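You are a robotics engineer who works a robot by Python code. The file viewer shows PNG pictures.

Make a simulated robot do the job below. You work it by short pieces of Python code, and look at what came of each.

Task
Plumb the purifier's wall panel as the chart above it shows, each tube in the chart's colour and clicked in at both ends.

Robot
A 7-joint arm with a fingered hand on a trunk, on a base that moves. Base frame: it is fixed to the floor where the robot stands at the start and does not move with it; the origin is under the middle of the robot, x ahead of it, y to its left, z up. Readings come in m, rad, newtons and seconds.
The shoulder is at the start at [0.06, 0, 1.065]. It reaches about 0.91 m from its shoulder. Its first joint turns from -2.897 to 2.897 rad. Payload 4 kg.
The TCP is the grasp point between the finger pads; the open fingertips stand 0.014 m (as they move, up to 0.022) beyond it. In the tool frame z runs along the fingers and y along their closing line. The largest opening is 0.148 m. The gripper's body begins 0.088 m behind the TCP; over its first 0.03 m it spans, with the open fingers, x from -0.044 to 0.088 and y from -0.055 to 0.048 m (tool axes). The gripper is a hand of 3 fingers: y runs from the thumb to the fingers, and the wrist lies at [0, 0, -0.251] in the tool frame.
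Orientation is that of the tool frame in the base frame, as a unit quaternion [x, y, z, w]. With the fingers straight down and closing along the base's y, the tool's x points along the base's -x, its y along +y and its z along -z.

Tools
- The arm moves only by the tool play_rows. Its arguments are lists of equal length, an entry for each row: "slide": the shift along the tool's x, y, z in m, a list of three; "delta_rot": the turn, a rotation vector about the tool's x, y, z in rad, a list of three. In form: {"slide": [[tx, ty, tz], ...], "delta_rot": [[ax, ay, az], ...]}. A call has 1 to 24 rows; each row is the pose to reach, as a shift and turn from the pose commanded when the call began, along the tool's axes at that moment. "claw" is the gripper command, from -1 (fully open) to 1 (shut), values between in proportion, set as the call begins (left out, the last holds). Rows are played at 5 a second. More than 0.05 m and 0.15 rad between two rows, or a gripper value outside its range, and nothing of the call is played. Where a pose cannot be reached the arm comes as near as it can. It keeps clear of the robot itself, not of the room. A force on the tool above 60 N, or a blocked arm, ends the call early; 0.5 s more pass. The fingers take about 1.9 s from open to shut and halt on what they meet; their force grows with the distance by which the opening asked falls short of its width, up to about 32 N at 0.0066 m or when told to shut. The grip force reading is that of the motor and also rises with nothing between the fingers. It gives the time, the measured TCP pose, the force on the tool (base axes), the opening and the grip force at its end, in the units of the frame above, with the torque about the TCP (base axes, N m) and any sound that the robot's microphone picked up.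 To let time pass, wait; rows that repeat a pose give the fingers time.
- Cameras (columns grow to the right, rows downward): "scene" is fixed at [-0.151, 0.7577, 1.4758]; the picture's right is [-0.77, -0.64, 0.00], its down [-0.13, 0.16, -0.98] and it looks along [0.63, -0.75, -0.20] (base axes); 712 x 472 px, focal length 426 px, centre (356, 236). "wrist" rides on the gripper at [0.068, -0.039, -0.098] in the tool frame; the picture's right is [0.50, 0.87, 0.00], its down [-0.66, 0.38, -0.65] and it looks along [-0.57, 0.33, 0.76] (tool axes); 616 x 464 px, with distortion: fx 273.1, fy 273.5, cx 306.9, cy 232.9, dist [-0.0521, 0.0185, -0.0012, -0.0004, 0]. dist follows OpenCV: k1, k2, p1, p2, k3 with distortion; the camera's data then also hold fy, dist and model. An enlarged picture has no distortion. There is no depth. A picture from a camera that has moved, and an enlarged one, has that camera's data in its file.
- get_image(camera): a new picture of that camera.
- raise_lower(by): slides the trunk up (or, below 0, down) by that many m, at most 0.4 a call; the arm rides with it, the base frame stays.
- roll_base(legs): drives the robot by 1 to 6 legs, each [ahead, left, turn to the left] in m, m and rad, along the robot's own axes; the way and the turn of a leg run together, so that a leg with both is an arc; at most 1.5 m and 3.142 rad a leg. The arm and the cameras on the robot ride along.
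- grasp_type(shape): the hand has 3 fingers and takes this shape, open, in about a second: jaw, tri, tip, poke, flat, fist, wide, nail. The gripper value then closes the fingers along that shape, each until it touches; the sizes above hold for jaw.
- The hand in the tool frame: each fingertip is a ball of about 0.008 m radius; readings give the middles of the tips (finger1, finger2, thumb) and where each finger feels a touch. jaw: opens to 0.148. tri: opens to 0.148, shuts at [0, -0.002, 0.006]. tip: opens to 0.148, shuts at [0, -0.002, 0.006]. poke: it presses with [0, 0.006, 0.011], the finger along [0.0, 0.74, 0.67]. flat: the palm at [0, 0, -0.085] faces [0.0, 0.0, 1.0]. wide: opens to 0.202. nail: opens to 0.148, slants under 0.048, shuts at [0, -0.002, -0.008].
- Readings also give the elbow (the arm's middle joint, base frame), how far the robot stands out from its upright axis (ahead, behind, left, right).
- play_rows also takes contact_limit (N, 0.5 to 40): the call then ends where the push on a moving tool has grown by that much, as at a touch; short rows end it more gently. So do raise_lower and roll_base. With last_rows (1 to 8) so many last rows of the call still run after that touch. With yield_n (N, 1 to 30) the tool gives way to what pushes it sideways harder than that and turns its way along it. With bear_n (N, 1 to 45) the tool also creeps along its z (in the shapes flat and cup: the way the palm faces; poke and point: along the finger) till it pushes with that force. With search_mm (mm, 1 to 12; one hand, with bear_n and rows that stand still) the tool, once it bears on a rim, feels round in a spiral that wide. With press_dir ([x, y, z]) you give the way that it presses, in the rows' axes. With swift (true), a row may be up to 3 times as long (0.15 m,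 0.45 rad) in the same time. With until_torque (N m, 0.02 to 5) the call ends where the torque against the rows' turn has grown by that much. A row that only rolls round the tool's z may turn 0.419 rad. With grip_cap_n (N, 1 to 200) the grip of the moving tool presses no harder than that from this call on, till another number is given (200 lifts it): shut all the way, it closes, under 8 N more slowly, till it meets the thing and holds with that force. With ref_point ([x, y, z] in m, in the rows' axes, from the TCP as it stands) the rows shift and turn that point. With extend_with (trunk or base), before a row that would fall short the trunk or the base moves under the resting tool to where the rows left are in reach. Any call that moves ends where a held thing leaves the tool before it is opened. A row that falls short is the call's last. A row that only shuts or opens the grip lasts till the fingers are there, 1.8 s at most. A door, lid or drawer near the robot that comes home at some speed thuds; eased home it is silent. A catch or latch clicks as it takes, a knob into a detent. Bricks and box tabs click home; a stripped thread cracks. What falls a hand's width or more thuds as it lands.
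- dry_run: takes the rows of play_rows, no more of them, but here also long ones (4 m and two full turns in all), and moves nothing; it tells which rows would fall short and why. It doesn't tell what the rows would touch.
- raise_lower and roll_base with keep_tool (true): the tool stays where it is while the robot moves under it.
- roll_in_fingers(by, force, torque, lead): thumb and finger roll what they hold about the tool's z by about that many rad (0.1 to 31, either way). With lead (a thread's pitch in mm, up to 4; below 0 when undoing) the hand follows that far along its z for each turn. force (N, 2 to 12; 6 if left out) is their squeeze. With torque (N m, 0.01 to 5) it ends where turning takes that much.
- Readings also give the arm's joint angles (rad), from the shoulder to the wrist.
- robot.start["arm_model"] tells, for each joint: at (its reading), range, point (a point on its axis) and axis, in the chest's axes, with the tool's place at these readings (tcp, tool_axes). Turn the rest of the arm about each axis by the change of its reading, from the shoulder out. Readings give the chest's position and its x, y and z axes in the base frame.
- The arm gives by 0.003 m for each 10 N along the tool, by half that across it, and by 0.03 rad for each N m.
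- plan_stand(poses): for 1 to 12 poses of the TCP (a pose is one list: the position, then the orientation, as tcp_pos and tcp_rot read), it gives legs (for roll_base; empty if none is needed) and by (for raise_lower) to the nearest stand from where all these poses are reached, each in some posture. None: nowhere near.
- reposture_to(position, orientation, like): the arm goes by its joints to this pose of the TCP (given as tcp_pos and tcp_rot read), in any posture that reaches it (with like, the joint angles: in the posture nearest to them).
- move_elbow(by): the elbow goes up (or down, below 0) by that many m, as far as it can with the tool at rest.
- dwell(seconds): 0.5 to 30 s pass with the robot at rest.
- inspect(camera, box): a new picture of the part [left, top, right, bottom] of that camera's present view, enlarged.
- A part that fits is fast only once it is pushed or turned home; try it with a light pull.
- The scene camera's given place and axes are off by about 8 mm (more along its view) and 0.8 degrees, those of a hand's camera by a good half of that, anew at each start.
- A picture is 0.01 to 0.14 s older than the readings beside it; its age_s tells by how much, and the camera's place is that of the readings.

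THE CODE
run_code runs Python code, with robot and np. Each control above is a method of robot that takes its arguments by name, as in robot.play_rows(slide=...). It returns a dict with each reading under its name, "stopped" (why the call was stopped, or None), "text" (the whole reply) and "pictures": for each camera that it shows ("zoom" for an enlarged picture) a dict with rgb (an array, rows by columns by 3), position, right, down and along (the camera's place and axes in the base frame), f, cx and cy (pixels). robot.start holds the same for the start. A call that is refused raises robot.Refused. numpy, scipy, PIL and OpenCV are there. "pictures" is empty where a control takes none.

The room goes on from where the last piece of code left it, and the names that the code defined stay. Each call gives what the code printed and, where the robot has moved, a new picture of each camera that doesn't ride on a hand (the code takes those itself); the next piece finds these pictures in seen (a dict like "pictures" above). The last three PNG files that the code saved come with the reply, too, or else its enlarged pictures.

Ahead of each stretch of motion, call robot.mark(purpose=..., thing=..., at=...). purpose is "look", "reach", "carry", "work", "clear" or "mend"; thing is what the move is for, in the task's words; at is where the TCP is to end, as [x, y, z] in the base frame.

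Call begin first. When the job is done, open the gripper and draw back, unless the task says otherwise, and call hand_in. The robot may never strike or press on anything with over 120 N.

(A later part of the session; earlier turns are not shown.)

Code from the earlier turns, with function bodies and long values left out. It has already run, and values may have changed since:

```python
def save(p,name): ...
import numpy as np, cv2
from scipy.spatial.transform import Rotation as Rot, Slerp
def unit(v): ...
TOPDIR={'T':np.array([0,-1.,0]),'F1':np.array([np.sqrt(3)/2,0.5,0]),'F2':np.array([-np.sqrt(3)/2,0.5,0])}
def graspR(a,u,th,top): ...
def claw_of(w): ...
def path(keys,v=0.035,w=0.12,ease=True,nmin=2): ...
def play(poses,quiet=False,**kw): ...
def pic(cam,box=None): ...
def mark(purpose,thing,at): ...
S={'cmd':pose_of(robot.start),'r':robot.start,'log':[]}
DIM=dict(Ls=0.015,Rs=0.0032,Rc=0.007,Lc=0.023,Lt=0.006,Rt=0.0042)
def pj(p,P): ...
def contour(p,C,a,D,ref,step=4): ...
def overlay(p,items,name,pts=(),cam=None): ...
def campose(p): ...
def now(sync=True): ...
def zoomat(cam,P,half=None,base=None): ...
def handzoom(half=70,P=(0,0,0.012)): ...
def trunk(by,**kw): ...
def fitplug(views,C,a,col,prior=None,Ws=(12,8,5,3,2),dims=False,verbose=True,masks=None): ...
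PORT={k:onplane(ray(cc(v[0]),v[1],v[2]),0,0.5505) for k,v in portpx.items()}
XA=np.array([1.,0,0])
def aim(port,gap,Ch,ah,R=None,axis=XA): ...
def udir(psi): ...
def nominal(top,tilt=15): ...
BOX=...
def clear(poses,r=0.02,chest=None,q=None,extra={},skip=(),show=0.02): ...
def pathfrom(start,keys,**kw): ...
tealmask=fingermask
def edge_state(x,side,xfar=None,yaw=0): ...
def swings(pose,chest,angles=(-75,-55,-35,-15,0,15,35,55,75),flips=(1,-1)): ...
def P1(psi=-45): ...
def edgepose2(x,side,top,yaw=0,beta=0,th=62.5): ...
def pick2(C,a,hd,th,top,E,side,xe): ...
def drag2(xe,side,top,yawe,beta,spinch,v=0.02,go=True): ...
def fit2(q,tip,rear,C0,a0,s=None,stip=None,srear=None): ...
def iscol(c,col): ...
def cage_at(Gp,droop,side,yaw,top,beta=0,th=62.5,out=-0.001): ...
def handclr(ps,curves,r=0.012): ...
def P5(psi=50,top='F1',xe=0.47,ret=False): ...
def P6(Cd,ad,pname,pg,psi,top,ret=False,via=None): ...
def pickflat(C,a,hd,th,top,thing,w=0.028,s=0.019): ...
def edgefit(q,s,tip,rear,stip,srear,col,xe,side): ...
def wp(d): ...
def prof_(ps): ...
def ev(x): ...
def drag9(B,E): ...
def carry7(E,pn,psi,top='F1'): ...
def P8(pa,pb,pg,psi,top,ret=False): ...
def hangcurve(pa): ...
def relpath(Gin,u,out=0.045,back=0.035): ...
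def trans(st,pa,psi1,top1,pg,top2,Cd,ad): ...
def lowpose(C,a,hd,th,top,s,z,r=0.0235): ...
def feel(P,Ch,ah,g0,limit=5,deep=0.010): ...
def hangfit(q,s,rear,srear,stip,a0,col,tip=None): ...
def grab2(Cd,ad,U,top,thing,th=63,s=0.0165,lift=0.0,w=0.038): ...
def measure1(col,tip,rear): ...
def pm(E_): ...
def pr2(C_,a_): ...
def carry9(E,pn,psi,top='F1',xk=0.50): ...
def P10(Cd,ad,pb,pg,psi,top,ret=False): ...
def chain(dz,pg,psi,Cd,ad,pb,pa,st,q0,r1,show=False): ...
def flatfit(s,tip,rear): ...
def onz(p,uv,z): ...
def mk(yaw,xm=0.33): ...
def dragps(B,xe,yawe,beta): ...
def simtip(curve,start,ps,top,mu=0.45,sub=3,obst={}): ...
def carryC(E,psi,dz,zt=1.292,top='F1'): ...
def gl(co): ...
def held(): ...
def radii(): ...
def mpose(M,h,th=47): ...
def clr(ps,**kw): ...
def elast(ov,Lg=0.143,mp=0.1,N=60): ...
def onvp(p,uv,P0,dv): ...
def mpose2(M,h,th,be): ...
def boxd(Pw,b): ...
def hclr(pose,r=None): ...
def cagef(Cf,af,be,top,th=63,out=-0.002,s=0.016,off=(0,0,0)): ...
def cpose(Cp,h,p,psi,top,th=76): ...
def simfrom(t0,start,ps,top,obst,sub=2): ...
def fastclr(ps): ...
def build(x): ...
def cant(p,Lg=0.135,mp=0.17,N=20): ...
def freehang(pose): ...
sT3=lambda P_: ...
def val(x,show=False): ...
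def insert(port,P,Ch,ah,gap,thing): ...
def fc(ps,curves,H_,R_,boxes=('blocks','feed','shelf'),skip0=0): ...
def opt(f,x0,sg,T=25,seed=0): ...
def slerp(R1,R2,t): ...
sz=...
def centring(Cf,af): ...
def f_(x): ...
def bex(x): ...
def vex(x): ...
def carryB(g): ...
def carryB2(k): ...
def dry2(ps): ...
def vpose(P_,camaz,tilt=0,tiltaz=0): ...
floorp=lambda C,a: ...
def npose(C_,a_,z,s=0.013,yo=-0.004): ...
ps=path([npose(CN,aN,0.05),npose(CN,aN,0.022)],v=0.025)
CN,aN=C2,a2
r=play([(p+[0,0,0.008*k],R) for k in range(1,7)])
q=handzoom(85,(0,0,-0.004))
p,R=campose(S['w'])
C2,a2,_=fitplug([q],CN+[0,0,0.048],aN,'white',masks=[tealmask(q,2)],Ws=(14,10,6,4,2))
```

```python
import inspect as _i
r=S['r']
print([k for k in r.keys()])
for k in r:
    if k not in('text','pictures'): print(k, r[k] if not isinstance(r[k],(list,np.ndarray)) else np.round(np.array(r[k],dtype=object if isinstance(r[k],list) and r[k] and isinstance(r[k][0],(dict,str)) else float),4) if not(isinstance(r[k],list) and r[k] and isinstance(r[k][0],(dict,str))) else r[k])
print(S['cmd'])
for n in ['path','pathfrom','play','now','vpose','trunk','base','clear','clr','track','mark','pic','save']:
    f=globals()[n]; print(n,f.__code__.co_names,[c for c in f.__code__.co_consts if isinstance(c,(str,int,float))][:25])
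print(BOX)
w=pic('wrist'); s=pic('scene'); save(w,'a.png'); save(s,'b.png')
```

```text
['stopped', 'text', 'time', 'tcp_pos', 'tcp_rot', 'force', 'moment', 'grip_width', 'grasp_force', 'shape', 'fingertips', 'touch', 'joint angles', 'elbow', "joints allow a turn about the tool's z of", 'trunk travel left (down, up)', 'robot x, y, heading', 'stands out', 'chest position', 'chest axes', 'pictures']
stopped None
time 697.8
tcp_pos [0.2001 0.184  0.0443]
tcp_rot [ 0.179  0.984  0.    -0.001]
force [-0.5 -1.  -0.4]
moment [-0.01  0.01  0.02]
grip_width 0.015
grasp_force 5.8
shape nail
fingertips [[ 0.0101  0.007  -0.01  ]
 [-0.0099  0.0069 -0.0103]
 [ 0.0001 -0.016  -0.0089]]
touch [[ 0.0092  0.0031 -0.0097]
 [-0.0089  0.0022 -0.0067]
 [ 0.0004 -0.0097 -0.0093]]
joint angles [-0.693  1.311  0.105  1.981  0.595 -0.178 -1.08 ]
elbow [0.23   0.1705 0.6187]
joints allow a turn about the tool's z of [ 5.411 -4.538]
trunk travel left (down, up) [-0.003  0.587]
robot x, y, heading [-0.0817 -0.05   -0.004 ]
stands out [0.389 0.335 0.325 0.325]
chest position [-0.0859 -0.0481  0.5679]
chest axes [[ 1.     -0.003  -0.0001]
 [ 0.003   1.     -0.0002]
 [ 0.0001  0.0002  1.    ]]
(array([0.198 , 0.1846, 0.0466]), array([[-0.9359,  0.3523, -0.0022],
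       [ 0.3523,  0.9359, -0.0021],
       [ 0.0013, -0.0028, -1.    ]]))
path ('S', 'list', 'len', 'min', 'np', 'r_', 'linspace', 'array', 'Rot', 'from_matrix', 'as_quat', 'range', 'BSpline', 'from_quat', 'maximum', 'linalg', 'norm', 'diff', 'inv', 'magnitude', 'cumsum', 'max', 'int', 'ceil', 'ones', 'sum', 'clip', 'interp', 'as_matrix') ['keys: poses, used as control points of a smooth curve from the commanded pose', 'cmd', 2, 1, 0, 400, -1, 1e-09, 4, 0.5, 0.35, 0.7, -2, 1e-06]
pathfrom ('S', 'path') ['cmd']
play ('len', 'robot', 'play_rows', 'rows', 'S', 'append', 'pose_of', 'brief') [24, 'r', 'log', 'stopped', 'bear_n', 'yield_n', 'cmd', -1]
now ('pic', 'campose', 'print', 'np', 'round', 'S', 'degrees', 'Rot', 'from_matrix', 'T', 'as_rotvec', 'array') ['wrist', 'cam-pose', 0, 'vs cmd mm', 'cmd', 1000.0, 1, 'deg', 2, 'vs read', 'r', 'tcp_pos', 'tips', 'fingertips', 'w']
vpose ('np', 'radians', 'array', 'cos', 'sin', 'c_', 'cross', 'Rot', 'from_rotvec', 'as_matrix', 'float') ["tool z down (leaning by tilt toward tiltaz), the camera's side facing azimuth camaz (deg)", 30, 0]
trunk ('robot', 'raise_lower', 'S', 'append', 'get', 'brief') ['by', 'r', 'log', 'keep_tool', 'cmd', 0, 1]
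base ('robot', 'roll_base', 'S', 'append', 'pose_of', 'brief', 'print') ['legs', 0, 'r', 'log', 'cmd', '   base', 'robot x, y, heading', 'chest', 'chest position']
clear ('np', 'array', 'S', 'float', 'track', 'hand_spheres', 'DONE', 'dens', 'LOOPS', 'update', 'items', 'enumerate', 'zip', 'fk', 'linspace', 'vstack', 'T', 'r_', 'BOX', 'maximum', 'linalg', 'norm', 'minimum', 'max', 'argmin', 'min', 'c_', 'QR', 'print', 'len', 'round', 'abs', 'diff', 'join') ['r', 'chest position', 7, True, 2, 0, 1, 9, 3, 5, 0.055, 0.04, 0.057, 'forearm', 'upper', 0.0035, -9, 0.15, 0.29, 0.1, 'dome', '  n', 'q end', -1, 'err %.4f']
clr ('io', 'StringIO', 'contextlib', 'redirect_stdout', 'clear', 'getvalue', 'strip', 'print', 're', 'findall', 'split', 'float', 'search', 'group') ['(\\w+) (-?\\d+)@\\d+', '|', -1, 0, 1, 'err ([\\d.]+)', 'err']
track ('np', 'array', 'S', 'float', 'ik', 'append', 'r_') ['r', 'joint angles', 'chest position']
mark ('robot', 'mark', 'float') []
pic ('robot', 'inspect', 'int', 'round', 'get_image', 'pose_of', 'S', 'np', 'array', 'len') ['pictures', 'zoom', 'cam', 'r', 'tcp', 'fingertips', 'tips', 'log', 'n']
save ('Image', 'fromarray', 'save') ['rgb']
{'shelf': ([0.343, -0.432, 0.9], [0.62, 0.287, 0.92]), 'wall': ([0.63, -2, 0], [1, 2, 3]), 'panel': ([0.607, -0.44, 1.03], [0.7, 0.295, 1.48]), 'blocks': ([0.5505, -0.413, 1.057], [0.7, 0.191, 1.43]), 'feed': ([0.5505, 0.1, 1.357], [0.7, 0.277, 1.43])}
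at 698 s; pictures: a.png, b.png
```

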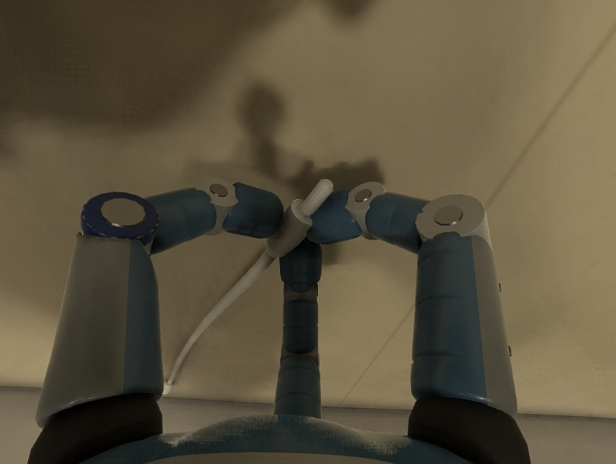

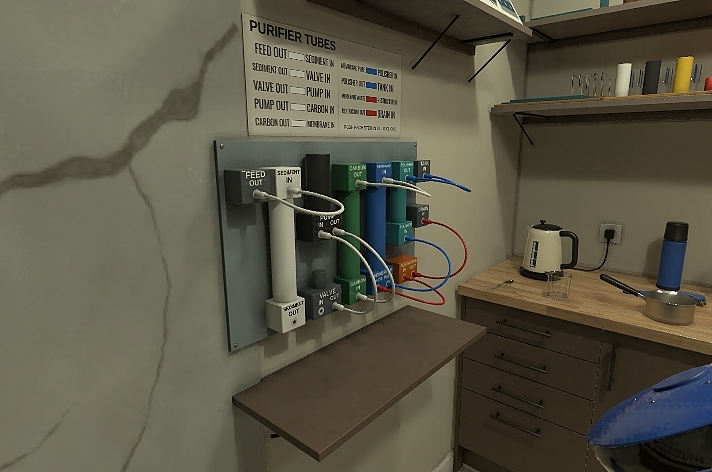

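```python
L=S['log']; print(len(L), type(L[-1]))
def row(i):
    e=L[i]; r=e if isinstance(e,dict) else [x for x in e if isinstance(x,dict)][0]
    R=Rot.from_quat(r['tcp_rot']).as_matrix()
    return "%3d t%6.1f p%s z%s w%.3f b%s cz%.2f q%s"%(i,r['time'],np.round(r['tcp_pos'],3),np.round(R[:,2],2),r['grip_width'],np.round(r['robot x, y, heading'][:2],2),r['chest position'][2],np.round(r['joint angles'],1))
for i in range(len(L)-75,len(L)): print(row(i))
```

```text
.   1.3 -0.1]
170 t 467.7 p[0.384 0.018 0.96 ] z[ 0.38 -0.09 -0.92] w0.012 b[-0.08  0.13] cz0.76 q[ 0.4 -0.1  0.1  1.5  0.   1.3 -0.1]
171 t 471.3 p[ 0.49  -0.071  1.075] z[0.97 0.11 0.22] w0.012 b[-0.08  0.13] cz0.76 q[-0.4  0.  -1.2  1.9  2.1  1.  -2.6]
172 t 474.7 p[ 0.521 -0.066  1.072] z[0.96 0.12 0.25] w0.012 b[-0.08  0.13] cz0.76 q[-0.4  0.2 -1.2  1.9  2.3  1.1 -2.6]
173 t 477.0 p[ 0.532 -0.068  1.072] z[0.96 0.12 0.26] w0.012 b[-0.08  0.13] cz0.76 q[-0.4  0.2 -1.2  1.8  2.3  1.1 -2.6]
174 t 478.7 p[ 0.529 -0.065  1.072] z[0.96 0.12 0.25] w0.011 b[-0.08  0.13] cz0.76 q[-0.4  0.2 -1.2  1.8  2.3  1.1 -2.6]
175 t 480.6 p[ 0.493 -0.071  1.06 ] z[0.96 0.12 0.25] w0.045 b[-0.08  0.13] cz0.76 q[-0.4  0.1 -1.2  1.9  2.2  1.1 -2.7]
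176 t 485.4 p[0.416 0.189 0.961] z[ 0.26  0.71 -0.65] w0.040 b[-0.08  0.13] cz0.76 q[ 0.2  0.1 -0.1  1.5  0.9  1.5 -0.5]
177 t 487.6 p[0.419 0.192 0.941] z[ 0.26  0.72 -0.64] w0.028 b[-0.08  0.13] cz0.76 q[ 0.2  0.1 -0.1  1.5  0.9  1.5 -0.6]
178 t 489.0 p[0.417 0.192 0.939] z[ 0.26  0.72 -0.64] w0.012 b[-0.08  0.13] cz0.76 q[ 0.2  0.1 -0.1  1.6  0.9  1.5 -0.6]
179 t 491.4 p[0.43  0.355 0.908] z[ 0.16  0.64 -0.75] w0.011 b[-0.08  0.13] cz0.76 q[-0.1  0.2  0.1  1.5  0.7  1.2 -0.4]
180 t 492.4 p[0.43  0.355 0.904] z[ 0.16  0.64 -0.75] w0.033 b[-0.08  0.13] cz0.76 q[-0.1  0.2  0.1  1.5  0.7  1.2 -0.4]
181 t 494.2 p[0.431 0.35  0.903] z[ 0.13  0.59 -0.8 ] w0.011 b[-0.08  0.13] cz0.76 q[-0.1  0.2  0.1  1.4  0.6  1.3 -0.4]
182 t 495.5 p[0.432 0.35  0.964] z[ 0.13  0.59 -0.8 ] w0.011 b[-0.08  0.13] cz0.82 q[-0.1  0.2  0.1  1.4  0.6  1.3 -0.4]
183 t 500.3 p[0.49  0.066 1.273] z[ 0.97 -0.23 -0.08] w0.011 b[-0.08  0.13] cz0.82 q[ 0.5 -0.2  0.4  1.4 -0.2  0.4  0.1]
184 t 506.2 p[0.523 0.076 1.268] z[ 0.93 -0.32 -0.16] w0.000 b[-0.08  0.13] cz0.82 q[ 0.6 -0.   0.6  1.2 -0.6  0.7  0.4]
185 t 508.6 p[0.535 0.078 1.268] z[ 0.93 -0.32 -0.16] w0.000 b[-0.08  0.13] cz0.82 q[ 0.6  0.   0.7  1.2 -0.7  0.7  0.4]
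186 t 509.6 p[0.538 0.077 1.268] z[ 0.93 -0.32 -0.16] w0.000 b[-0.08  0.13] cz0.82 q[ 0.6  0.   0.7  1.2 -0.7  0.7  0.4]
187 t 513.5 p[0.355 0.171 0.963] z[ 0.09  0.76 -0.64] w0.037 b[-0.08  0.13] cz0.82 q[ 0.1  0.1 -0.3  1.7  0.9  1.7 -0.9]
188 t 516.1 p[0.353 0.169 0.939] z[ 0.07  0.76 -0.64] w0.027 b[-0.08  0.13] cz0.82 q[ 0.1  0.1 -0.3  1.7  0.8  1.6 -0.9]
189 t 517.5 p[0.353 0.169 0.936] z[ 0.07  0.76 -0.64] w0.013 b[-0.08  0.13] cz0.82 q[ 0.1  0.1 -0.3  1.8  0.8  1.6 -1. ]
190 t 519.9 p[0.384 0.354 0.907] z[ 0.11  0.64 -0.76] w0.012 b[-0.08  0.13] cz0.82 q[-0.2  0.1 -0.1  1.8  0.8  1.1 -0.6]
191 t 534.5 p[0.586 0.138 0.947] z[ 0.71 -0.33 -0.62] w0.011 b[-0.08  0.13] cz0.82 q[ 0.2  0.3  0.5  1.6 -1.   0.8  2.2]
192 t 537.4 p[0.595 0.136 0.94 ] z[ 0.7  -0.33 -0.63] w0.011 b[-0.08  0.13] cz0.82 q[ 0.2  0.3  0.5  1.5 -1.   0.8  2.2]
193 t 552.3 p[ 0.598 -0.03   0.949] z[ 0.77 -0.35 -0.53] w0.011 b[-0.08  0.13] cz0.82 q[ 0.4  0.2  0.3  1.6 -0.9  0.4  1.7]
194 t 559.7 p[0.53  0.006 0.98 ] z[ 0.81 -0.27 -0.51] w0.030 b[-0.08  0.13] cz0.82 q[ 0.5 -0.   0.4  1.8 -0.5  0.3  1.3]
195 t 563.6 p[0.264 0.158 0.925] z[-0.32  0.64 -0.7 ] w0.038 b[-0.08  0.13] cz0.82 q[ 0.5  0.1  0.1  1.7  0.5  1.9 -0.2]
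196 t 565.0 p[0.289 0.165 0.895] z[-0.33  0.61 -0.72] w0.038 b[-0.08  0.13] cz0.82 q[ 0.5  0.2  0.3  1.7  0.5  1.8 -0.2]
197 t 566.1 p[0.289 0.166 0.896] z[-0.32  0.61 -0.72] w0.010 b[-0.08  0.13] cz0.82 q[ 0.5  0.2  0.3  1.7  0.5  1.8 -0.2]
198 t 568.8 p[0.275 0.409 0.978] z[-0.14  0.89 -0.44] w0.011 b[-0.08  0.13] cz0.82 q[ 0.3 -0.   0.4  1.9  1.2  1.4  0.6]
199 t 572.5 p[0.371 0.319 1.139] z[ 0.21  0.9  -0.39] w0.011 b[-0.08  0.13] cz0.82 q[ 0.4 -0.   0.3  1.5  1.2  1.5  1. ]
200 t 579.1 p[0.487 0.067 1.281] z[ 0.97 -0.22 -0.08] w0.011 b[-0.08  0.13] cz0.82 q[ 0.9 -0.2  0.6  1.4  0.2  0.4  1.9]
201 t 588.1 p[0.52  0.067 1.271] z[ 0.98 -0.14 -0.17] w0.010 b[-0.08  0.13] cz0.82 q[ 0.9 -0.1  0.7  1.3  0.1  0.6  1.9]
202 t 590.9 p[0.53  0.068 1.271] z[ 0.98 -0.15 -0.16] w0.011 b[-0.08  0.13] cz0.82 q[ 0.9 -0.   0.8  1.2 -0.1  0.6  2. ]
203 t 591.6 p[0.534 0.069 1.272] z[ 0.98 -0.15 -0.16] w0.011 b[-0.08  0.13] cz0.82 q[ 0.9 -0.   0.8  1.2 -0.1  0.6  2. ]
204 t 593.4 p[0.524 0.066 1.266] z[ 0.97 -0.22 -0.09] w0.032 b[-0.08  0.13] cz0.82 q[ 0.9 -0.1  0.8  1.4 -0.2  0.4  2.2]
205 t 599.8 p[0.524 0.066 1.265] z[ 0.97 -0.22 -0.1 ] w0.008 b[-0.08  0.13] cz0.82 q[ 0.9 -0.1  0.8  1.4 -0.1  0.4  2.2]
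206 t 601.6 p[0.531 0.066 1.267] z[ 0.97 -0.23 -0.1 ] w0.009 b[-0.08  0.13] cz0.82 q[ 0.9 -0.1  0.8  1.3 -0.3  0.4  2.2]
207 t 603.0 p[0.529 0.065 1.266] z[ 0.97 -0.22 -0.09] w0.008 b[-0.08  0.13] cz0.82 q[ 0.9 -0.1  0.8  1.3 -0.2  0.4  2.2]
208 t 608.4 p[0.34  0.102 1.044] z[ 0.31 -0.26 -0.92] w0.042 b[-0.08  0.13] cz0.82 q[-0.1 -0.2  0.1  1.5 -0.3  1.5  0.7]
209 t 612.0 p[0.341 0.102 1.043] z[ 0.31 -0.26 -0.92] w0.042 b[-0.08  0.28] cz0.82 q[ 0.1 -0.1 -0.2  1.4 -0.2  1.4  0.2]
210 t 613.3 p[0.341 0.101 0.984] z[ 0.31 -0.26 -0.92] w0.042 b[-0.08  0.28] cz0.76 q[ 0.1 -0.1 -0.2  1.4 -0.2  1.4  0.2]
211 t 614.2 p[0.356 0.092 0.973] z[ 0.31 -0.26 -0.92] w0.035 b[-0.08  0.28] cz0.76 q[ 0.1 -0.1 -0.3  1.4 -0.1  1.4  0.2]
212 t 615.7 p[0.392 0.065 0.958] z[ 0.23 -0.23 -0.95] w0.035 b[-0.08  0.28] cz0.76 q[ 0.2  0.2 -0.3  1.2 -0.1  1.5  0.1]
213 t 616.8 p[0.389 0.066 0.959] z[ 0.3  -0.26 -0.92] w0.035 b[-0.08  0.28] cz0.76 q[ 0.1  0.1 -0.3  1.3 -0.1  1.4  0.1]
214 t 618.8 p[0.393 0.066 0.96 ] z[ 0.3  -0.26 -0.92] w0.011 b[-0.08  0.28] cz0.76 q[ 0.1  0.1 -0.3  1.3 -0.1  1.4  0.1]
215 t 624.5 p[0.489 0.024 1.074] z[ 0.97 -0.05  0.24] w0.010 b[-0.08  0.28] cz0.76 q[-1.1 -0.4 -1.5  1.9  2.2  0.6 -2.4]
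216 t 628.1 p[0.521 0.021 1.073] z[ 0.97 -0.07  0.23] w0.010 b[-0.08  0.28] cz0.76 q[-1.3 -0.4 -1.7  1.8  2.3  0.6 -2.5]
217 t 630.4 p[0.531 0.021 1.071] z[ 0.97 -0.07  0.24] w0.011 b[-0.08  0.28] cz0.76 q[-1.4 -0.4 -1.8  1.8  2.4  0.6 -2.5]
218 t 632.1 p[0.528 0.023 1.072] z[ 0.97 -0.07  0.23] w0.011 b[-0.08  0.28] cz0.76 q[-1.4 -0.4 -1.8  1.8  2.3  0.6 -2.5]
219 t 637.6 p[ 0.262 -0.095  0.921] z[ 0.01 -0.76 -0.65] w0.042 b[-0.08  0.28] cz0.76 q[-0.5  1.  -2.1  1.8  0.9  1.  -1.6]
220 t 644.8 p[ 0.262 -0.096  0.92 ] z[ 0.01 -0.76 -0.65] w0.042 b[-0.08 -0.05] cz0.76 q[-1.1  1.5 -2.5  1.9  0.6  1.6 -1.3]
221 t 646.4 p[ 0.262 -0.095  0.92 ] z[ 0.01 -0.76 -0.65] w0.042 b[-0.08 -0.05] cz0.76 q[-1.9  0.7 -2.1  1.9 -0.3  1.4 -0.2]
222 t 647.9 p[ 0.3   -0.113  0.885] z[-0.   -0.75 -0.66] w0.037 b[-0.08 -0.05] cz0.76 q[-1.7  0.6 -1.9  1.9 -0.3  1.3 -0.2]
223 t 648.6 p[ 0.3   -0.108  0.888] z[ 0.   -0.75 -0.66] w0.037 b[-0.08 -0.05] cz0.76 q[-1.7  0.6 -1.9  1.8 -0.3  1.4 -0.2]
224 t 650.6 p[ 0.299 -0.107  0.89 ] z[ 0.   -0.75 -0.66] w0.010 b[-0.08 -0.05] cz0.76 q[-1.7  0.6 -1.9  1.8 -0.3  1.4 -0.2]
225 t 652.9 p[ 0.298 -0.108  1.029] z[ 0.   -0.75 -0.66] w0.010 b[-0.08 -0.05] cz0.90 q[-1.7  0.6 -1.9  1.8 -0.3  1.4 -0.2]
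226 t 668.2 p[ 0.246 -0.15   1.206] z[ 0.05 -0.78 -0.63] w0.009 b[-0.08 -0.05] cz0.90 q[-2.1  0.4 -2.3  1.5 -0.6  1.7 -1.2]
227 t 676.5 p[0.343 0.116 1.139] z[ 0.52 -0.81 -0.25] w0.000 b[-0.08 -0.05] cz0.90 q[-1.9  0.5 -1.2  1.5 -0.9  1.6 -2.1]
228 t 679.8 p[0.241 0.029 1.002] z[ 0.    0.01 -1.  ] w0.069 b[-0.08 -0.05] cz0.90 q[-1.9 -0.7 -0.9  1.9 -0.5  1.7 -1.1]
229 t 684.4 p[0.24  0.028 0.67 ] z[ 0.01  0.   -1.  ] w0.069 b[-0.08 -0.05] cz0.57 q[-1.9 -0.7 -0.9  1.9 -0.5  1.7 -1.1]
230 t 685.3 p[0.24  0.028 0.67 ] z[ 0.01  0.   -1.  ] w0.147 b[-0.08 -0.05] cz0.57 q[-1.9 -0.7 -0.9  1.9 -0.5  1.7 -1.1]
231 t 690.2 p[0.192 0.178 0.125] z[-0.  0. -1.] w0.029 b[-0.08 -0.05] cz0.57 q[-0.7  1.1  0.1  2.2  0.6 -0.1 -1. ]
232 t 691.9 p[0.198 0.182 0.021] z[-0.  0. -1.] w0.033 b[-0.08 -0.05] cz0.57 q[-0.7  1.4  0.1  1.9  0.6 -0.2 -1.1]
233 t 694.1 p[0.2   0.183 0.   ] z[-0.  0. -1.] w0.033 b[-0.08 -0.05] cz0.57 q[-0.7  1.4  0.1  1.9  0.6 -0.2 -1.1]
234 t 696.2 p[ 0.199  0.184 -0.002] z[-0.  0. -1.] w0.016 b[-0.08 -0.05] cz0.57 q[-0.7  1.4  0.1  1.9  0.6 -0.2 -1.1]
235 t 697.8 p[0.2   0.184 0.044] z[-0.  0. -1.] w0.015 b[-0.08 -0.05] cz0.57 q[-0.7  1.3  0.1  2.   0.6 -0.2 -1.1]
at 698 s; pictures: none, as the robot has not moved
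```

```python
np.set_printoptions(precision=4,suppress=True,linewidth=160)
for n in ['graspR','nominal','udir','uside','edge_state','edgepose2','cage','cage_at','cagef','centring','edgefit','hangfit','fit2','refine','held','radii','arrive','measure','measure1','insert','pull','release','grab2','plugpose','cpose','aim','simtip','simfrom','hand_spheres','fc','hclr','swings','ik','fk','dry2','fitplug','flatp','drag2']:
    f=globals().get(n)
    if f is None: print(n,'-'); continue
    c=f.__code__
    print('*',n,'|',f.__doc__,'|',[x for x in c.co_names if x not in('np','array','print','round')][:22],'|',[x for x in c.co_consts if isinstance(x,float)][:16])
print(graspR(XA,udir(90),76,'T')); print(graspR(XA,udir(90),76,'F1')); print(nominal('T',14),nominal('F1',14))
print(udir(0),udir(90))
print(edge_state(0.43,1))
print(edgepose2(0.43,1,'F1'))
```

```text
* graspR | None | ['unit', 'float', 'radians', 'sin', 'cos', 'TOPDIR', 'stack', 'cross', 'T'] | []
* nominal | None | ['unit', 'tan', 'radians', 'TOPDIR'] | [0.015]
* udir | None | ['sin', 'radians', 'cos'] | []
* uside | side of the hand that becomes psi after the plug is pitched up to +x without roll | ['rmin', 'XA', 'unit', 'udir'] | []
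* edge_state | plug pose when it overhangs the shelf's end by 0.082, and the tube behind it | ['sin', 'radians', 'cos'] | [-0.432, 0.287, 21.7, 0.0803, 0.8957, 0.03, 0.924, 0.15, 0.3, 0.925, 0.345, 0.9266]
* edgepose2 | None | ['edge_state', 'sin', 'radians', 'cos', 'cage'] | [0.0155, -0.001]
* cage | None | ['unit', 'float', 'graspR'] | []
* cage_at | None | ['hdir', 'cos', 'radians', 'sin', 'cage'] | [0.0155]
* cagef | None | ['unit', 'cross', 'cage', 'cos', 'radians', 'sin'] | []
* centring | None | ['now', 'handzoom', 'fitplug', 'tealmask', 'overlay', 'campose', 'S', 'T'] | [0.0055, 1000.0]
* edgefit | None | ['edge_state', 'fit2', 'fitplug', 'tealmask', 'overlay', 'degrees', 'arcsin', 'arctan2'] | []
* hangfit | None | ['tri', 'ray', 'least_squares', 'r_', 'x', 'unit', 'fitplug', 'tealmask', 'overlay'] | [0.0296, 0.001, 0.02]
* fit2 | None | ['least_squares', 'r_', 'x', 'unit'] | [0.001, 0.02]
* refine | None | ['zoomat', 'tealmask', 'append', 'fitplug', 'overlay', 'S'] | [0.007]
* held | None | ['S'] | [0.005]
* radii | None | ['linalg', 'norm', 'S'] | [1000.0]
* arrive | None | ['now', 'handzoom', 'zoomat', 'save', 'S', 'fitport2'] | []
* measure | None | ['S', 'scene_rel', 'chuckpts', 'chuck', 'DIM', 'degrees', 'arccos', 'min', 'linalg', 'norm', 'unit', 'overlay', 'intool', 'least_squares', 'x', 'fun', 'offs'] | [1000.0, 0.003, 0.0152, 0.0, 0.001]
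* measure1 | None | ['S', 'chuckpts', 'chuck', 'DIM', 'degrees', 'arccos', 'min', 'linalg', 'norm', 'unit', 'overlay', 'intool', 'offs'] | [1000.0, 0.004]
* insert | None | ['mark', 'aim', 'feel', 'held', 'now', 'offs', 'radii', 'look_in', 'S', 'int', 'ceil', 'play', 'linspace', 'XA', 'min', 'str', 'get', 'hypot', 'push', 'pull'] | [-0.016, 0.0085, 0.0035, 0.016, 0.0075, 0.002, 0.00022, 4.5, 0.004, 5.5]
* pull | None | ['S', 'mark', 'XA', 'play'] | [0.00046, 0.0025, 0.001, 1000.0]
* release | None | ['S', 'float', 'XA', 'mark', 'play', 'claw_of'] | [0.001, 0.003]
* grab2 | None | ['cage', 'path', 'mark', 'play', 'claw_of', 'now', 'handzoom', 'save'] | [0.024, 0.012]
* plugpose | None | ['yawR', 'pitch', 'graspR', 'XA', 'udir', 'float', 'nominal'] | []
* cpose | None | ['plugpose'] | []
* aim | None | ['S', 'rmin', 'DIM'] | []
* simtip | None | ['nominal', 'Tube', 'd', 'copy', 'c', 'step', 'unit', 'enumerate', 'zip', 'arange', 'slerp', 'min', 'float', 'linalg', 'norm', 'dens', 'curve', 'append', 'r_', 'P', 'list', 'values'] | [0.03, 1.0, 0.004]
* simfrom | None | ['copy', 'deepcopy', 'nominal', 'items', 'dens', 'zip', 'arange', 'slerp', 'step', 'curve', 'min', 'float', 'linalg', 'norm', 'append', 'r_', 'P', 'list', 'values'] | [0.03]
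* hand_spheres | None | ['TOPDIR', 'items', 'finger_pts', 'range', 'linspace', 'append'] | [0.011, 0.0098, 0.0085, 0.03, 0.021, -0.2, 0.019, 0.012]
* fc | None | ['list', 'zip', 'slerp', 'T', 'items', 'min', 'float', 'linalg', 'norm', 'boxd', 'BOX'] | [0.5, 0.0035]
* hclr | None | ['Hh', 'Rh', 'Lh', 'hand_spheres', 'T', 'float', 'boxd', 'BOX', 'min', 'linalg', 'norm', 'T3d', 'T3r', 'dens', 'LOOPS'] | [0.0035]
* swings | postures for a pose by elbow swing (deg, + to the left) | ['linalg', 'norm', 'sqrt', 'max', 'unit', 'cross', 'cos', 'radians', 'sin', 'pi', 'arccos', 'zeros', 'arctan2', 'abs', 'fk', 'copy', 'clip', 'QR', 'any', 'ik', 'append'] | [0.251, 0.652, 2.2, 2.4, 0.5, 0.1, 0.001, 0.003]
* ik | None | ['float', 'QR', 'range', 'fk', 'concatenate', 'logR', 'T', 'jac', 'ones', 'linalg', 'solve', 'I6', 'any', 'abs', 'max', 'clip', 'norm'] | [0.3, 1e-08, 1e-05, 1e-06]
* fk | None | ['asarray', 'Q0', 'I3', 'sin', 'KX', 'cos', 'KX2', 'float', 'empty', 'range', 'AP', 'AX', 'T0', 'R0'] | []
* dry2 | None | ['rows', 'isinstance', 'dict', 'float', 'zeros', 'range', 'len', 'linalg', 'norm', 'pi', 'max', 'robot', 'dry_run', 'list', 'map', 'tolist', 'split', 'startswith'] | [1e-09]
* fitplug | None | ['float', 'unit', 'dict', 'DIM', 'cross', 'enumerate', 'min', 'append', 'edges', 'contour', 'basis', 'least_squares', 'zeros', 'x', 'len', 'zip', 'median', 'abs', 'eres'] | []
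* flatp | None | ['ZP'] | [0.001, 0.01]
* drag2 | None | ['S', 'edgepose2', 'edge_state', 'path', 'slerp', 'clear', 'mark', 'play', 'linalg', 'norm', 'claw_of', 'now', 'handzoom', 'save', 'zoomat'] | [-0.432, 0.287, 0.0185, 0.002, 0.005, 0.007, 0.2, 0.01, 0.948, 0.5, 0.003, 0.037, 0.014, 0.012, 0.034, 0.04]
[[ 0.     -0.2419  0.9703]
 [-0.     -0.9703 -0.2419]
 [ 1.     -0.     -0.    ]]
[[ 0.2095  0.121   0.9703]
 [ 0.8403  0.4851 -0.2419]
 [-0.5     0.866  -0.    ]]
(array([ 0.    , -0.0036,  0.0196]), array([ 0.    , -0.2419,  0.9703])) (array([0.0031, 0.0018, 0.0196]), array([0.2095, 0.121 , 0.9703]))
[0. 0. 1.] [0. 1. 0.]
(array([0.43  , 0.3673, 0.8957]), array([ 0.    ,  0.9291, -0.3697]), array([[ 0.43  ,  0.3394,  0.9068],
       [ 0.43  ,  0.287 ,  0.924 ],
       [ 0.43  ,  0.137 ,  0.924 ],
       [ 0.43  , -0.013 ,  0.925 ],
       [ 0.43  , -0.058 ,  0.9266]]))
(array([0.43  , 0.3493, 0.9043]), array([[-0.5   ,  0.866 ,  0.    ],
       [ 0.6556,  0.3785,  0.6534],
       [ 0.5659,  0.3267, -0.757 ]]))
at 698 s; pictures: none, as the robot has not moved
```

```python
print(DIM, TOPDIR)
cN=np.array([0,-0.004,-0.008])
def nailpose(C,head,lean=0,pitch=0):
    h=np.radians(head); x=np.array([np.cos(h),np.sin(h),0.]); z=np.array([0,0,-1.]); R=np.c_[x,np.cross(z,x),z]
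    R=Rot.from_rotvec(x*np.radians(lean)).as_matrix()@R
    R=Rot.from_rotvec(np.cross(x,[0,0,1.])*np.radians(pitch)).as_matrix()@R
    return (np.array(C,float)-R@cN,R)
print(nailpose((0.42,0,0.94),-90,35))
ch0=np.array(S['r']['chest position']); q0=np.array(S['r']['joint angles'])
for by in (0.25,):
  for ly in (0.0,0.18):
    ch=ch0+[0,ly,by]
    st=(S['cmd'][0]+[0,ly,by],S['cmd'][1])
    for xd,ln in ((0.42,30),(0.42,40),(0.44,40),(0.41,35)):
        k=[nailpose((0.24,0.22+ly*0.6,0.55),170),nailpose((0.26,0.30,0.85),230,5),nailpose((0.30,0.33,0.99),270,15),nailpose((xd,0.33,0.975),270,ln),nailpose((xd,0.27,0.955),270,ln)]
        ps=pathfrom(st,k)
        ps2=pathfrom(ps[-1],[nailpose((xd,-0.025,0.94),270,ln)],v=0.02)
        print(ly,xd,ln); clear(ps+ps2,r=0.03,chest=ch,q=q0,show=0.04)
```

```text
{'Ls': 0.0159, 'Rs': 0.00313, 'Rc': 0.00671, 'Lc': 0.0235, 'Lt': 0.0061, 'Rt': 0.00463} {'T': array([ 0., -1.,  0.]), 'F1': array([0.866, 0.5  , 0.   ]), 'F2': array([-0.866,  0.5  ,  0.   ])}
(array([0.4213, 0.    , 0.9312]), array([[ 0.    , -0.8192,  0.5736],
       [-1.    , -0.    ,  0.    ],
       [ 0.    , -0.5736, -0.8192]]))
0.0 0.42 30
  n 45 q end [-0.83 -0.16 -0.66  1.83 -0.21  0.92 -2.91] err 0.0000 lim 0.09@j7 |q6|min 0.01 dq 0.12 | shelf -9@44 F1, Ra 39@44 cam, Wd 31@40 cam, Wc 25@36 cam, dome 28@0 cam
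0.0 0.42 40
  n 45 q end [-1.02 -0.32 -0.73  2.   -0.54  0.75 -2.63] err 0.0001 lim 0.38@j7 |q6|min 0.01 dq 0.15 | shelf -11@44 F1, Wc 40@36 cam, dome 28@0 cam
0.0 0.44 40
  n 45 q end [-0.95 -0.22 -0.74  1.94 -0.41  0.71 -2.75] err 0.0001 lim 0.26@j7 |q6|min 0.01 dq 0.15 | shelf -11@44 F1, Ra 39@44 cam, Wd 34@40 cam, Wc 28@36 cam, dome 28@0 cam
0.0 0.41 35
  n 45 q end [-0.96 -0.28 -0.7   1.94 -0.42  0.85 -2.73] err 0.0001 lim 0.27@j7 |q6|min 0.01 dq 0.14 | shelf -10@44 F1, Wc 39@36 cam, dome 28@0 cam
0.18 0.42 30
  n 45 q end [-1.4  -0.63 -1.25  1.72 -0.69  1.12 -2.95] err 0.0000 lim 0.05@j7 |q6|min 0.01 dq 0.13 | shelf -9@44 F1, Ra 39@44 cam, Wd 31@40 cam, Wc 25@36 cam, dome 22@3 cam
0.18 0.42 40
  n 45 q end [-1.2  -0.62 -1.15  1.88 -0.68  0.86 -2.95] err 0.0000 lim 0.05@j7 |q6|min 0.01 dq 0.15 | shelf -11@44 F1, Wc 40@36 cam, dome 22@3 cam
0.18 0.44 40
  n 45 q end [-1.29 -0.6  -1.23  1.83 -0.69  0.85 -2.95] err 0.0000 lim 0.05@j7 |q6|min 0.00 dq 0.14 | shelf -11@44 F1, Ra 39@44 cam, Wd 34@40 cam, Wc 28@36 cam, dome 22@3 cam
0.18 0.41 35
  n 45 q end [-1.25 -0.63 -1.16  1.83 -0.68  0.99 -2.95] err 0.0001 lim 0.05@j7 |q6|min 0.01 dq 0.14 | shelf -10@44 F1, Wc 39@36 cam, dome 22@3 cam
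at 698 s; pictures: none, as the robot has not moved
```

```python
print(PORT.keys())
PV=np.array(PORT['VALVE_IN'] if 'VALVE_IN' in PORT else [0.5506,0.072,1.075]); print(PV)
for cz in (0.76,0.82):
  for ly in (0.0,0.18):
    ch=np.array([ch0[0],ch0[1]+ly,cz])
    for top in ('F1','T'):
        E=edgepose2(0.43,1,top); G=aim(PV,0.0,*nominal(top,14),graspR(XA,udir(92),76,top))
        print('--',cz,ly,top)
        for nm,P_ in (('cage',E),('ins',G)):
            out=swings(P_,ch,angles=(-35,0,35),flips=(1,))
            for o in out[:3]:
                q_=o[-1] if isinstance(o,tuple) else o
                q_=[x for x in o if isinstance(x,np.ndarray) and x.shape==(7,)][0] if isinstance(o,(tuple,list)) else o
                print(nm,end=' '); clear([P_,P_],r=0.015,chest=ch,q=q_,show=0.03)
```

```text
dict_keys(['FEED_OUT', 'SED_IN', 'SED_OUT', 'VALVE_IN', 'VALVE_OUT', 'CARBON_IN', 'PUMP_IN', 'PUMP_OUT', 'CARBON_OUT', 'MEM_IN', 'POL_OUT', 'TANK_IN', 'DRAIN_IN', 'POL_IN', 'MEM_WASTE', 'MEM_PURE', 'RES_IN', 'RES_OUT'])
[0.5506 0.0718 1.0754]
-- 0.76 0.0 F1
cage   n 2 q end [-0.01  0.61  0.88  1.02  0.08  1.22  0.15] err 0.0000 lim 0.79@j6 |q6|min 1.22 dq 0.00 | shelf 3@0 T
cage   n 2 q end [-0.47  0.49  0.01  1.02  0.64  1.31 -0.12] err 0.0000 lim 0.70@j6 |q6|min 1.31 dq 0.00 | shelf 3@0 T
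cage   n 2 q end [-0.93  0.61 -0.88  1.02  1.15  1.53 -0.29] err 0.0000 lim 0.48@j6 |q6|min 1.53 dq 0.00 | shelf 3@0 T
ins   n 2 q end [ 0.94  0.39  1.83  1.8  -2.    1.2   1.13] err 0.0000 lim 0.73@j3 |q6|min 1.20 dq 0.00 | blocks 19@0 F1, Wc 23@0 palm
ins   n 2 q end [-0.55 -0.04 -0.    1.8  -1.76  0.81  1.28] err 0.0000 lim 0.77@j4 |q6|min 0.81 dq 0.00 | blocks 19@0 F1, Wc 23@0 palm
ins   n 2 q end [-1.93  0.56 -1.88  1.8  -1.21  0.22  1.18] err 0.0000 lim 0.68@j3 |q6|min 0.22 dq 0.00 | blocks 19@0 F1, Wc 23@0 palm
-- 0.76 0.0 T
cage   n 2 q end [-0.01  0.61  0.88  1.02  0.08  1.22  2.25] err 0.0000 lim 0.76@j7 |q6|min 1.22 dq 0.00 | shelf 3@0 F1
cage   n 2 q end [-0.47  0.49  0.01  1.02  0.64  1.31  1.98] err 0.0000 lim 0.70@j6 |q6|min 1.31 dq 0.00 | shelf 3@0 F1
cage   n 2 q end [-0.93  0.61 -0.88  1.02  1.15  1.53  1.81] err 0.0000 lim 0.48@j6 |q6|min 1.53 dq 0.00 | shelf 3@0 F1
-- 0.76 0.18 F1
cage   n 2 q end [ 0.6   0.47  1.1   1.31  0.24  1.31 -0.17] err 0.0000 lim 0.69@j6 |q6|min 1.31 dq 0.00 | shelf 3@0 T
cage   n 2 q end [-0.12  0.3   0.    1.31  0.71  1.46 -0.46] err 0.0001 lim 0.54@j6 |q6|min 1.46 dq 0.00 | shelf 3@0 T
cage   n 2 q end [-0.83  0.47 -1.09  1.31  1.12  1.72 -0.66] err 0.0000 lim 0.29@j6 |q6|min 1.72 dq 0.00 | shelf 3@0 T
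ins   n 2 q end [ 1.7   0.52  2.14  1.95 -2.08  0.79  1.12] err 0.0000 lim 0.42@j3 |q6|min 0.79 dq 0.00 | blocks 19@0 F1, Wc 23@0 palm
ins   n 2 q end [-1.44 -0.52 -1.    1.95 -2.08  0.79  1.12] err 0.0000 lim 0.62@j4 |q6|min 0.79 dq 0.00 | blocks 19@0 F1, Wc 23@0 palm
ins   n 2 q end [-0.03 -0.19 -0.02  1.95 -2.22  0.32  1.68] err 0.0000 lim 0.62@j4 |q6|min 0.32 dq 0.00 | blocks 19@0 F1, Wc 23@0 palm
-- 0.76 0.18 T
cage   n 2 q end [0.6  0.47 1.1  1.31 0.24 1.31 1.93] err 0.0000 lim 0.69@j6 |q6|min 1.31 dq 0.00 | shelf 3@0 F1
cage   n 2 q end [-0.12  0.3   0.    1.31  0.71  1.46  1.63] err 0.0001 lim 0.54@j6 |q6|min 1.46 dq 0.00 | shelf 3@0 F1
cage   n 2 q end [-0.83  0.47 -1.09  1.31  1.12  1.72  1.44] err 0.0000 lim 0.29@j6 |q6|min 1.72 dq 0.00 | shelf 3@0 F1
ins   n 2 q end [-0.03 -0.19 -0.02  1.95 -2.22  0.32 -2.51] err 0.0000 lim 0.49@j7 |q6|min 0.32 dq 0.00 | blocks 19@0 T, Wc 23@0 palm
ins   n 2 q end [-1.58  0.63 -2.13  1.95  2.13  0.41 -0.07] err 0.0000 lim 0.44@j3 |q6|min 0.41 dq 0.00 | blocks 19@0 T, Wc 23@0 palm
ins   n 2 q end [ 1.56 -0.63  1.01  1.95  2.13  0.41 -0.07] err 0.0000 lim 0.62@j4 |q6|min 0.41 dq 0.00 | blocks 19@0 T, Wc 23@0 palm
-- 0.82 0.0 F1
cage   n 2 q end [0.07 0.62 0.93 1.23 0.07 1.04 0.1 ] err 0.0000 lim 0.97@j6 |q6|min 1.04 dq 0.00 | shelf 3@0 T
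cage   n 2 q end [-0.47  0.48  0.01  1.23  0.68  1.16 -0.24] err 0.0001 lim 0.85@j6 |q6|min 1.16 dq 0.00 | shelf 3@0 T
cage   n 2 q end [-1.01  0.62 -0.92  1.23  1.19  1.42 -0.44] err 0.0000 lim 0.59@j6 |q6|min 1.42 dq 0.00 | shelf 3@0 T
ins   n 2 q end [ 0.88  0.42  1.74  1.95 -2.1   1.26  1.31] err 0.0000 lim 0.61@j4 |q6|min 1.26 dq 0.00 | blocks 19@0 F1, Wc 23@0 palm
ins   n 2 q end [-0.55 -0.01 -0.    1.95 -1.93  0.86  1.52] err 0.0000 lim 0.61@j4 |q6|min 0.86 dq 0.00 | blocks 19@0 F1, Wc 23@0 palm
ins   n 2 q end [-1.94  0.52 -1.78  1.95 -1.8   0.34  1.8 ] err 0.0000 lim 0.62@j4 |q6|min 0.34 dq 0.00 | blocks 19@0 F1, Wc 23@0 palm
-- 0.82 0.0 T
cage   n 2 q end [0.07 0.62 0.93 1.23 0.07 1.04 2.19] err 0.0000 lim 0.81@j7 |q6|min 1.04 dq 0.00 | shelf 3@0 F1
cage   n 2 q end [-0.47  0.48  0.01  1.23  0.68  1.16  1.85] err 0.0001 lim 0.85@j6 |q6|min 1.16 dq 0.00 | shelf 3@0 F1
cage   n 2 q end [-1.01  0.62 -0.92  1.23  1.19  1.42  1.65] err 0.0000 lim 0.59@j6 |q6|min 1.42 dq 0.00 | shelf 3@0 F1
ins   n 2 q end [-0.55 -0.01 -0.    1.95 -1.93  0.86 -2.67] err 0.0000 lim 0.33@j7 |q6|min 0.86 dq 0.00 | blocks 19@0 T, Wc 23@0 palm
ins   n 2 q end [-1.94  0.52 -1.78  1.95 -1.8   0.34 -2.39] err 0.0000 lim 0.61@j7 |q6|min 0.34 dq 0.00 | blocks 19@0 T, Wc 23@0 palm
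ins   n 2 q end [ 1.2  -0.52  1.36  1.95 -1.8   0.34 -2.39] err 0.0000 lim 0.61@j7 |q6|min 0.34 dq 0.00 | blocks 19@0 T, Wc 23@0 palm
-- 0.82 0.18 F1
cage   n 2 q end [ 0.66  0.51  1.13  1.49  0.22  1.15 -0.24] err 0.0001 lim 0.85@j6 |q6|min 1.15 dq 0.00 | shelf 3@0 T
cage   n 2 q end [-0.11  0.3   0.    1.49  0.73  1.32 -0.58] err 0.0000 lim 0.68@j6 |q6|min 1.32 dq 0.00 | shelf 3@0 T
cage   n 2 q end [-0.89  0.5  -1.11  1.49  1.14  1.62 -0.8 ] err 0.0000 lim 0.39@j6 |q6|min 1.62 dq 0.00 | shelf 3@0 T
ins   n 2 q end [ 1.66  0.54  2.05  2.11 -2.28  0.85  1.34] err 0.0000 lim 0.46@j4 |q6|min 0.85 dq 0.00 | blocks 19@0 F1, Wc 23@0 palm
ins   n 2 q end [-1.49 -0.54 -1.09  2.1  -2.28  0.85  1.34] err 0.0000 lim 0.46@j4 |q6|min 0.85 dq 0.00 | blocks 19@0 F1, Wc 23@0 palm
ins   n 2 q end [-0.01 -0.16 -0.    2.11 -2.54  0.46  2.03] err 0.0000 lim 0.32@j5 |q6|min 0.46 dq 0.00 | blocks 19@0 F1, Wc 23@0 palm
-- 0.82 0.18 T
cage   n 2 q end [0.66 0.51 1.13 1.49 0.22 1.15 1.86] err 0.0001 lim 0.85@j6 |q6|min 1.15 dq 0.00 | shelf 3@0 F1
cage   n 2 q end [-0.11  0.3   0.    1.49  0.73  1.32  1.51] err 0.0000 lim 0.68@j6 |q6|min 1.32 dq 0.00 | shelf 3@0 F1
cage   n 2 q end [-0.89  0.5  -1.11  1.49  1.14  1.62  1.29] err 0.0000 lim 0.39@j6 |q6|min 1.62 dq 0.00 | shelf 3@0 F1
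ins   n 2 q end [-0.01 -0.16 -0.    2.1  -2.54  0.46 -2.15] err 0.0000 lim 0.32@j5 |q6|min 0.46 dq 0.00 | blocks 19@0 T, Wc 23@0 palm
ins   n 2 q end [-1.64  0.57 -2.04  2.1   2.63  0.42 -0.62] err 0.0000 lim 0.23@j5 |q6|min 0.42 dq 0.00 | blocks 19@0 T, Wc 23@0 palm
ins   n 2 q end [ 1.5  -0.57  1.1   2.1   2.63  0.42 -0.62] err 0.0000 lim 0.23@j5 |q6|min 0.42 dq 0.00 | blocks 19@0 T, Wc 23@0 palm
at 698 s; pictures: none, as the robot has not moved
```

```python
xd,ln=0.425,38
by=0.21
ch=ch0+[0,0,by]; st=(S['cmd'][0]+[0,0,by],S['cmd'][1])
k=[nailpose((0.25,0.21,0.52),170),nailpose((0.27,0.29,0.84),230,5),nailpose((0.30,0.34,0.995),270,15),nailpose((xd,0.35,0.975),270,ln),nailpose((xd,0.25,0.955),270,ln)]
ps=pathfrom(st,k,v=0.032,w=0.10)
ps2=pathfrom(ps[-1],[nailpose((xd,-0.028,0.941),270,ln)],v=0.02)
clear(ps+ps2,r=0.02,chest=ch,q=q0,show=0.04)
mark('carry','last white tube onto the shelf',ps2[-1][0])
trunk(by)
print('w',S['r']['grip_width'],np.round(S['r']['touch'],4))
ok=S['r']['stopped'] is None and S['r']['grip_width']>0.011 and dry2(ps[:24])
print(ok)
if ok:
    play(ps)
    print('w',S['r']['grip_width'],np.round(S['r']['touch'],4),np.round(S['r']['joint angles'],2))
    if S['r']['stopped'] is None and S['r']['grip_width']>0.011 and dry2(ps2):
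        play(ps2)
        print('w',S['r']['grip_width'],np.round(S['r']['touch'],4),np.round(S['r']['joint angles'],2))
w=pic('wrist'); save(w,'a.png')
sz=zoomat('scene',(0.43,0.30,0.92),70); save(sz,'b.png')
```

```text
n 49 q end [-0.95 -0.26 -0.7   1.83 -0.39  0.89 -2.78] err 0.0001 lim 0.22@j7 |q6|min 0.03 dq 0.17 | shelf -6@48 F1, Wd 38@44 cam, Wc 33@40 cam, dome 28@0 cam
t 701.0 stop None | p [0.1998 0.1848 0.254 ] dcmd mm [ 1.8  0.2 -2.6] deg [ 0.08 -0.35 -0.11] | F [-0.2, 0.0, -0.3] M [-0.01, 0.03, 0.0] | w 0.0128 gf 4.8 | q [-0.693, 1.306, 0.106, 1.986, 0.616, -0.185, -1.1]
    {'touch': [[0.0092, 0.0027, -0.0084], [-0.0084, 0.001, -0.0042], [0.0007, -0.01, -0.0083]]}
w 0.0128 [[ 0.0092  0.0027 -0.0084]
 [-0.0084  0.001  -0.0042]
 [ 0.0007 -0.01   -0.0083]]
    every row is in reach
True
Traceback (most recent call last):
  File "code350", line 14, in <module>
    play(ps)
    ~~~~^^^^
AssertionError: 33
at 701 s; pictures: scene
```

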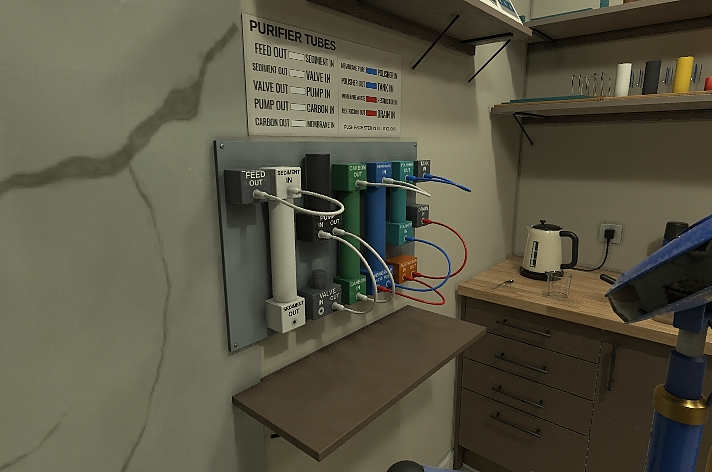

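```python
w=pic('wrist'); save(w,'a.png')
hz=handzoom(60,(0,-0.004,-0.008)); save(hz,'b.png')
print(np.round(S['r']['fingertips'],4))
```

```text
[[ 0.0093  0.0061 -0.0083]
 [-0.01    0.0072 -0.009 ]
 [ 0.0002 -0.0148 -0.0078]]
at 701 s; pictures: a.png, b.png
```

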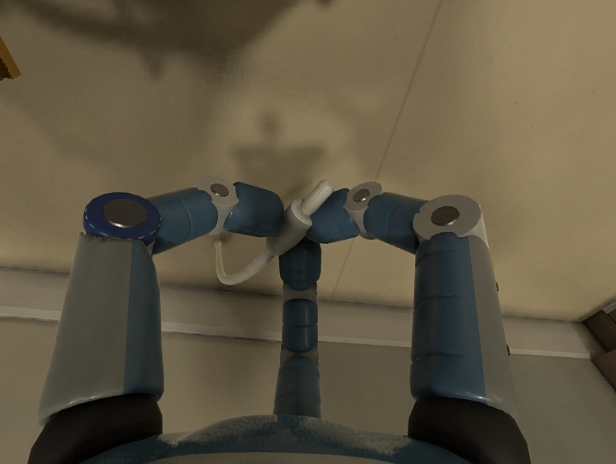

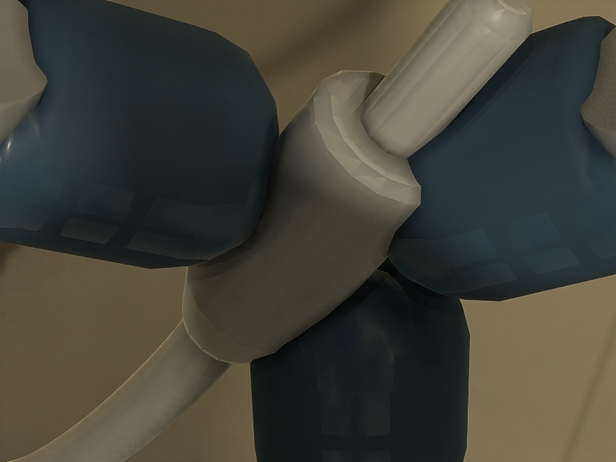

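```python
hz=handzoom(70,(0.003,-0.004,-0.008))
Pc,Rc_=campose(hz) if isinstance(campose(hz),tuple) else (None,None)
print(Pc)
C0=Pc+Rc_@np.array([0.013,-0.004,-0.008]); a0=Rc_[:,0]
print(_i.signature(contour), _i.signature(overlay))
out=fitplug([hz],C0,a0,'white',masks=[tealmask(hz)],Ws=(25,15,8,5,3))
print(out)
Cf,af=out[0],out[1]
print('tool C',Rc_.T@(Cf-Pc)*1000,'a',Rc_.T@af)
overlay(hz,[(Cf,af)],'a.png')
```

```text
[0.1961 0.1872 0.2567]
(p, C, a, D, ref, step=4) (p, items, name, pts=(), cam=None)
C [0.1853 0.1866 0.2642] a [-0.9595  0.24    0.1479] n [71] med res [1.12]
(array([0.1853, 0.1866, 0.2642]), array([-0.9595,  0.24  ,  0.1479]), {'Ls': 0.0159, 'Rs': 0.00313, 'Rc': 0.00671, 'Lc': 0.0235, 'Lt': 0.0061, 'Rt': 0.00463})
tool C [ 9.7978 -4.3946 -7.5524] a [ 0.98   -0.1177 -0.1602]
at 701 s; pictures: a.png
```

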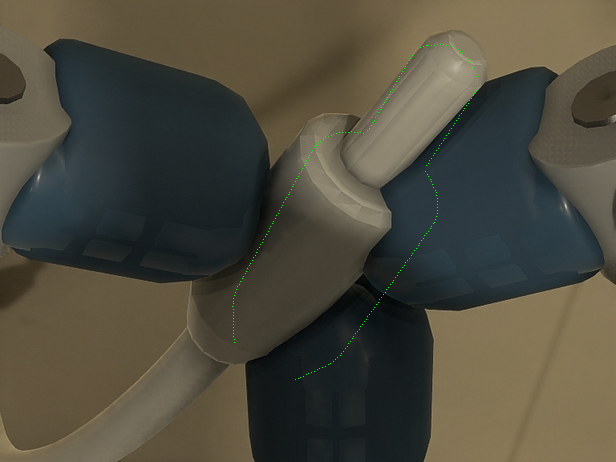

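```python
from scipy.optimize import least_squares
def manfit(p,pts,C0,a0,sig=0.002):
    def res(x):
        C=x[:3]; a=unit(x[3:])
        r=[]
        for s_,uv in pts: r+=list((np.array(pj(p,C+a*s_)).ravel()[:2]-uv)/2.0)
        r+=list((C-C0)/sig*0.3); r.append((np.linalg.norm(x[3:])-1)*100)
        return r
    o=least_squares(res,np.r_[C0,a0]); return o.x[:3],unit(o.x[3:]),o.fun
Cf,af,fun=manfit(hz,[(0.0159,(464,48)),(0,(360,166)),(-0.0296,(218,326))],Pc+Rc_@np.array([0.010,-0.004,-0.008]),a0)
print('tool C',Rc_.T@(Cf-Pc)*1000,'a',Rc_.T@af,np.round(fun,1))
overlay(hz,[(Cf,af)],'a.png')
print(np.round(np.array(hz['tips'])*1000,1)); print(Rc_.T@(np.array(hz['position'])-Pc))
```

```text
tool C [ 14.2094  -8.7267 -13.3965] a [ 0.9821  0.0202 -0.1871] [-0.3  0.4  0.4 -0.6 -0.1  0.2 -0.9 -0.4  0.8  0. ]
[[  9.3   6.1  -8.3]
 [-10.    7.2  -9. ]
 [  0.2 -14.8  -7.8]]
[ 0.068 -0.039 -0.098]
at 701 s; pictures: a.png
```

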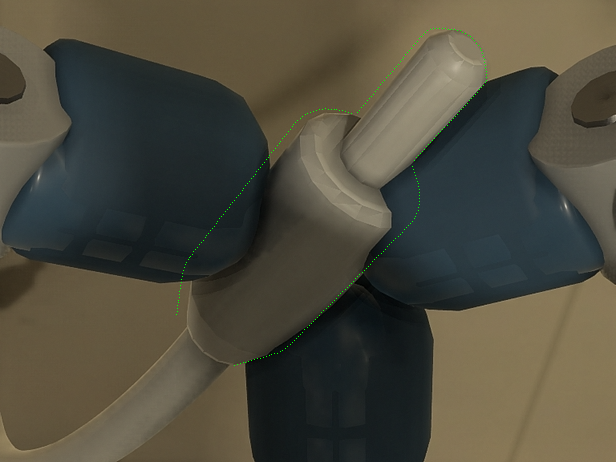

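```python
k=[nailpose((0.25,0.21,0.50),172,5,28),nailpose((0.28,0.30,0.82),232,20,35),nailpose((0.31,0.35,0.985),270,32,25)]
ps=path(k,v=0.044,w=0.13)
k2=[nailpose((xd+0.012,0.36,0.975),270,ln,15),nailpose((xd,0.26,0.957),270,ln,3),nailpose((xd,0.15,0.948),270,ln,0),nailpose((xd,-0.028,0.942),270,ln,0)]
ps2=pathfrom(ps[-1],k2,v=0.026)
print(len(ps),len(ps2))
c=clr(ps+ps2,r=0.02,show=0.05)
ok=len(ps)<=24 and len(ps2)<=24 and c['err']<0.002 and min(v for k_,v in c.items() if k_ not in('err','shelf'))>15 and dry2(ps)
print(ok)
if ok:
    mark('carry','last white tube onto the shelf',ps2[-1][0])
    play(ps)
    if S['r']['stopped'] is None and S['r']['grip_width']>0.009 and dry2(ps2):
        play(ps2)
w=pic('wrist'); save(w,'a.png')
sz=zoomat('scene',(0.43,0.30,0.92),70); save(sz,'b.png')
```

```text
22 21
n 43 q end [-1.61 -0.56 -0.99  1.81 -0.89  1.14 -2.41] err 0.0233 lim 0.05@j6 |q6|min 0.07 dq 0.39 | shelf -5@42 F1, Ra 40@42 cam, Wd 39@39 cam, Wc 33@35 cam, dome 33@0 cam
False
at 701 s; pictures: a.png, b.png
```

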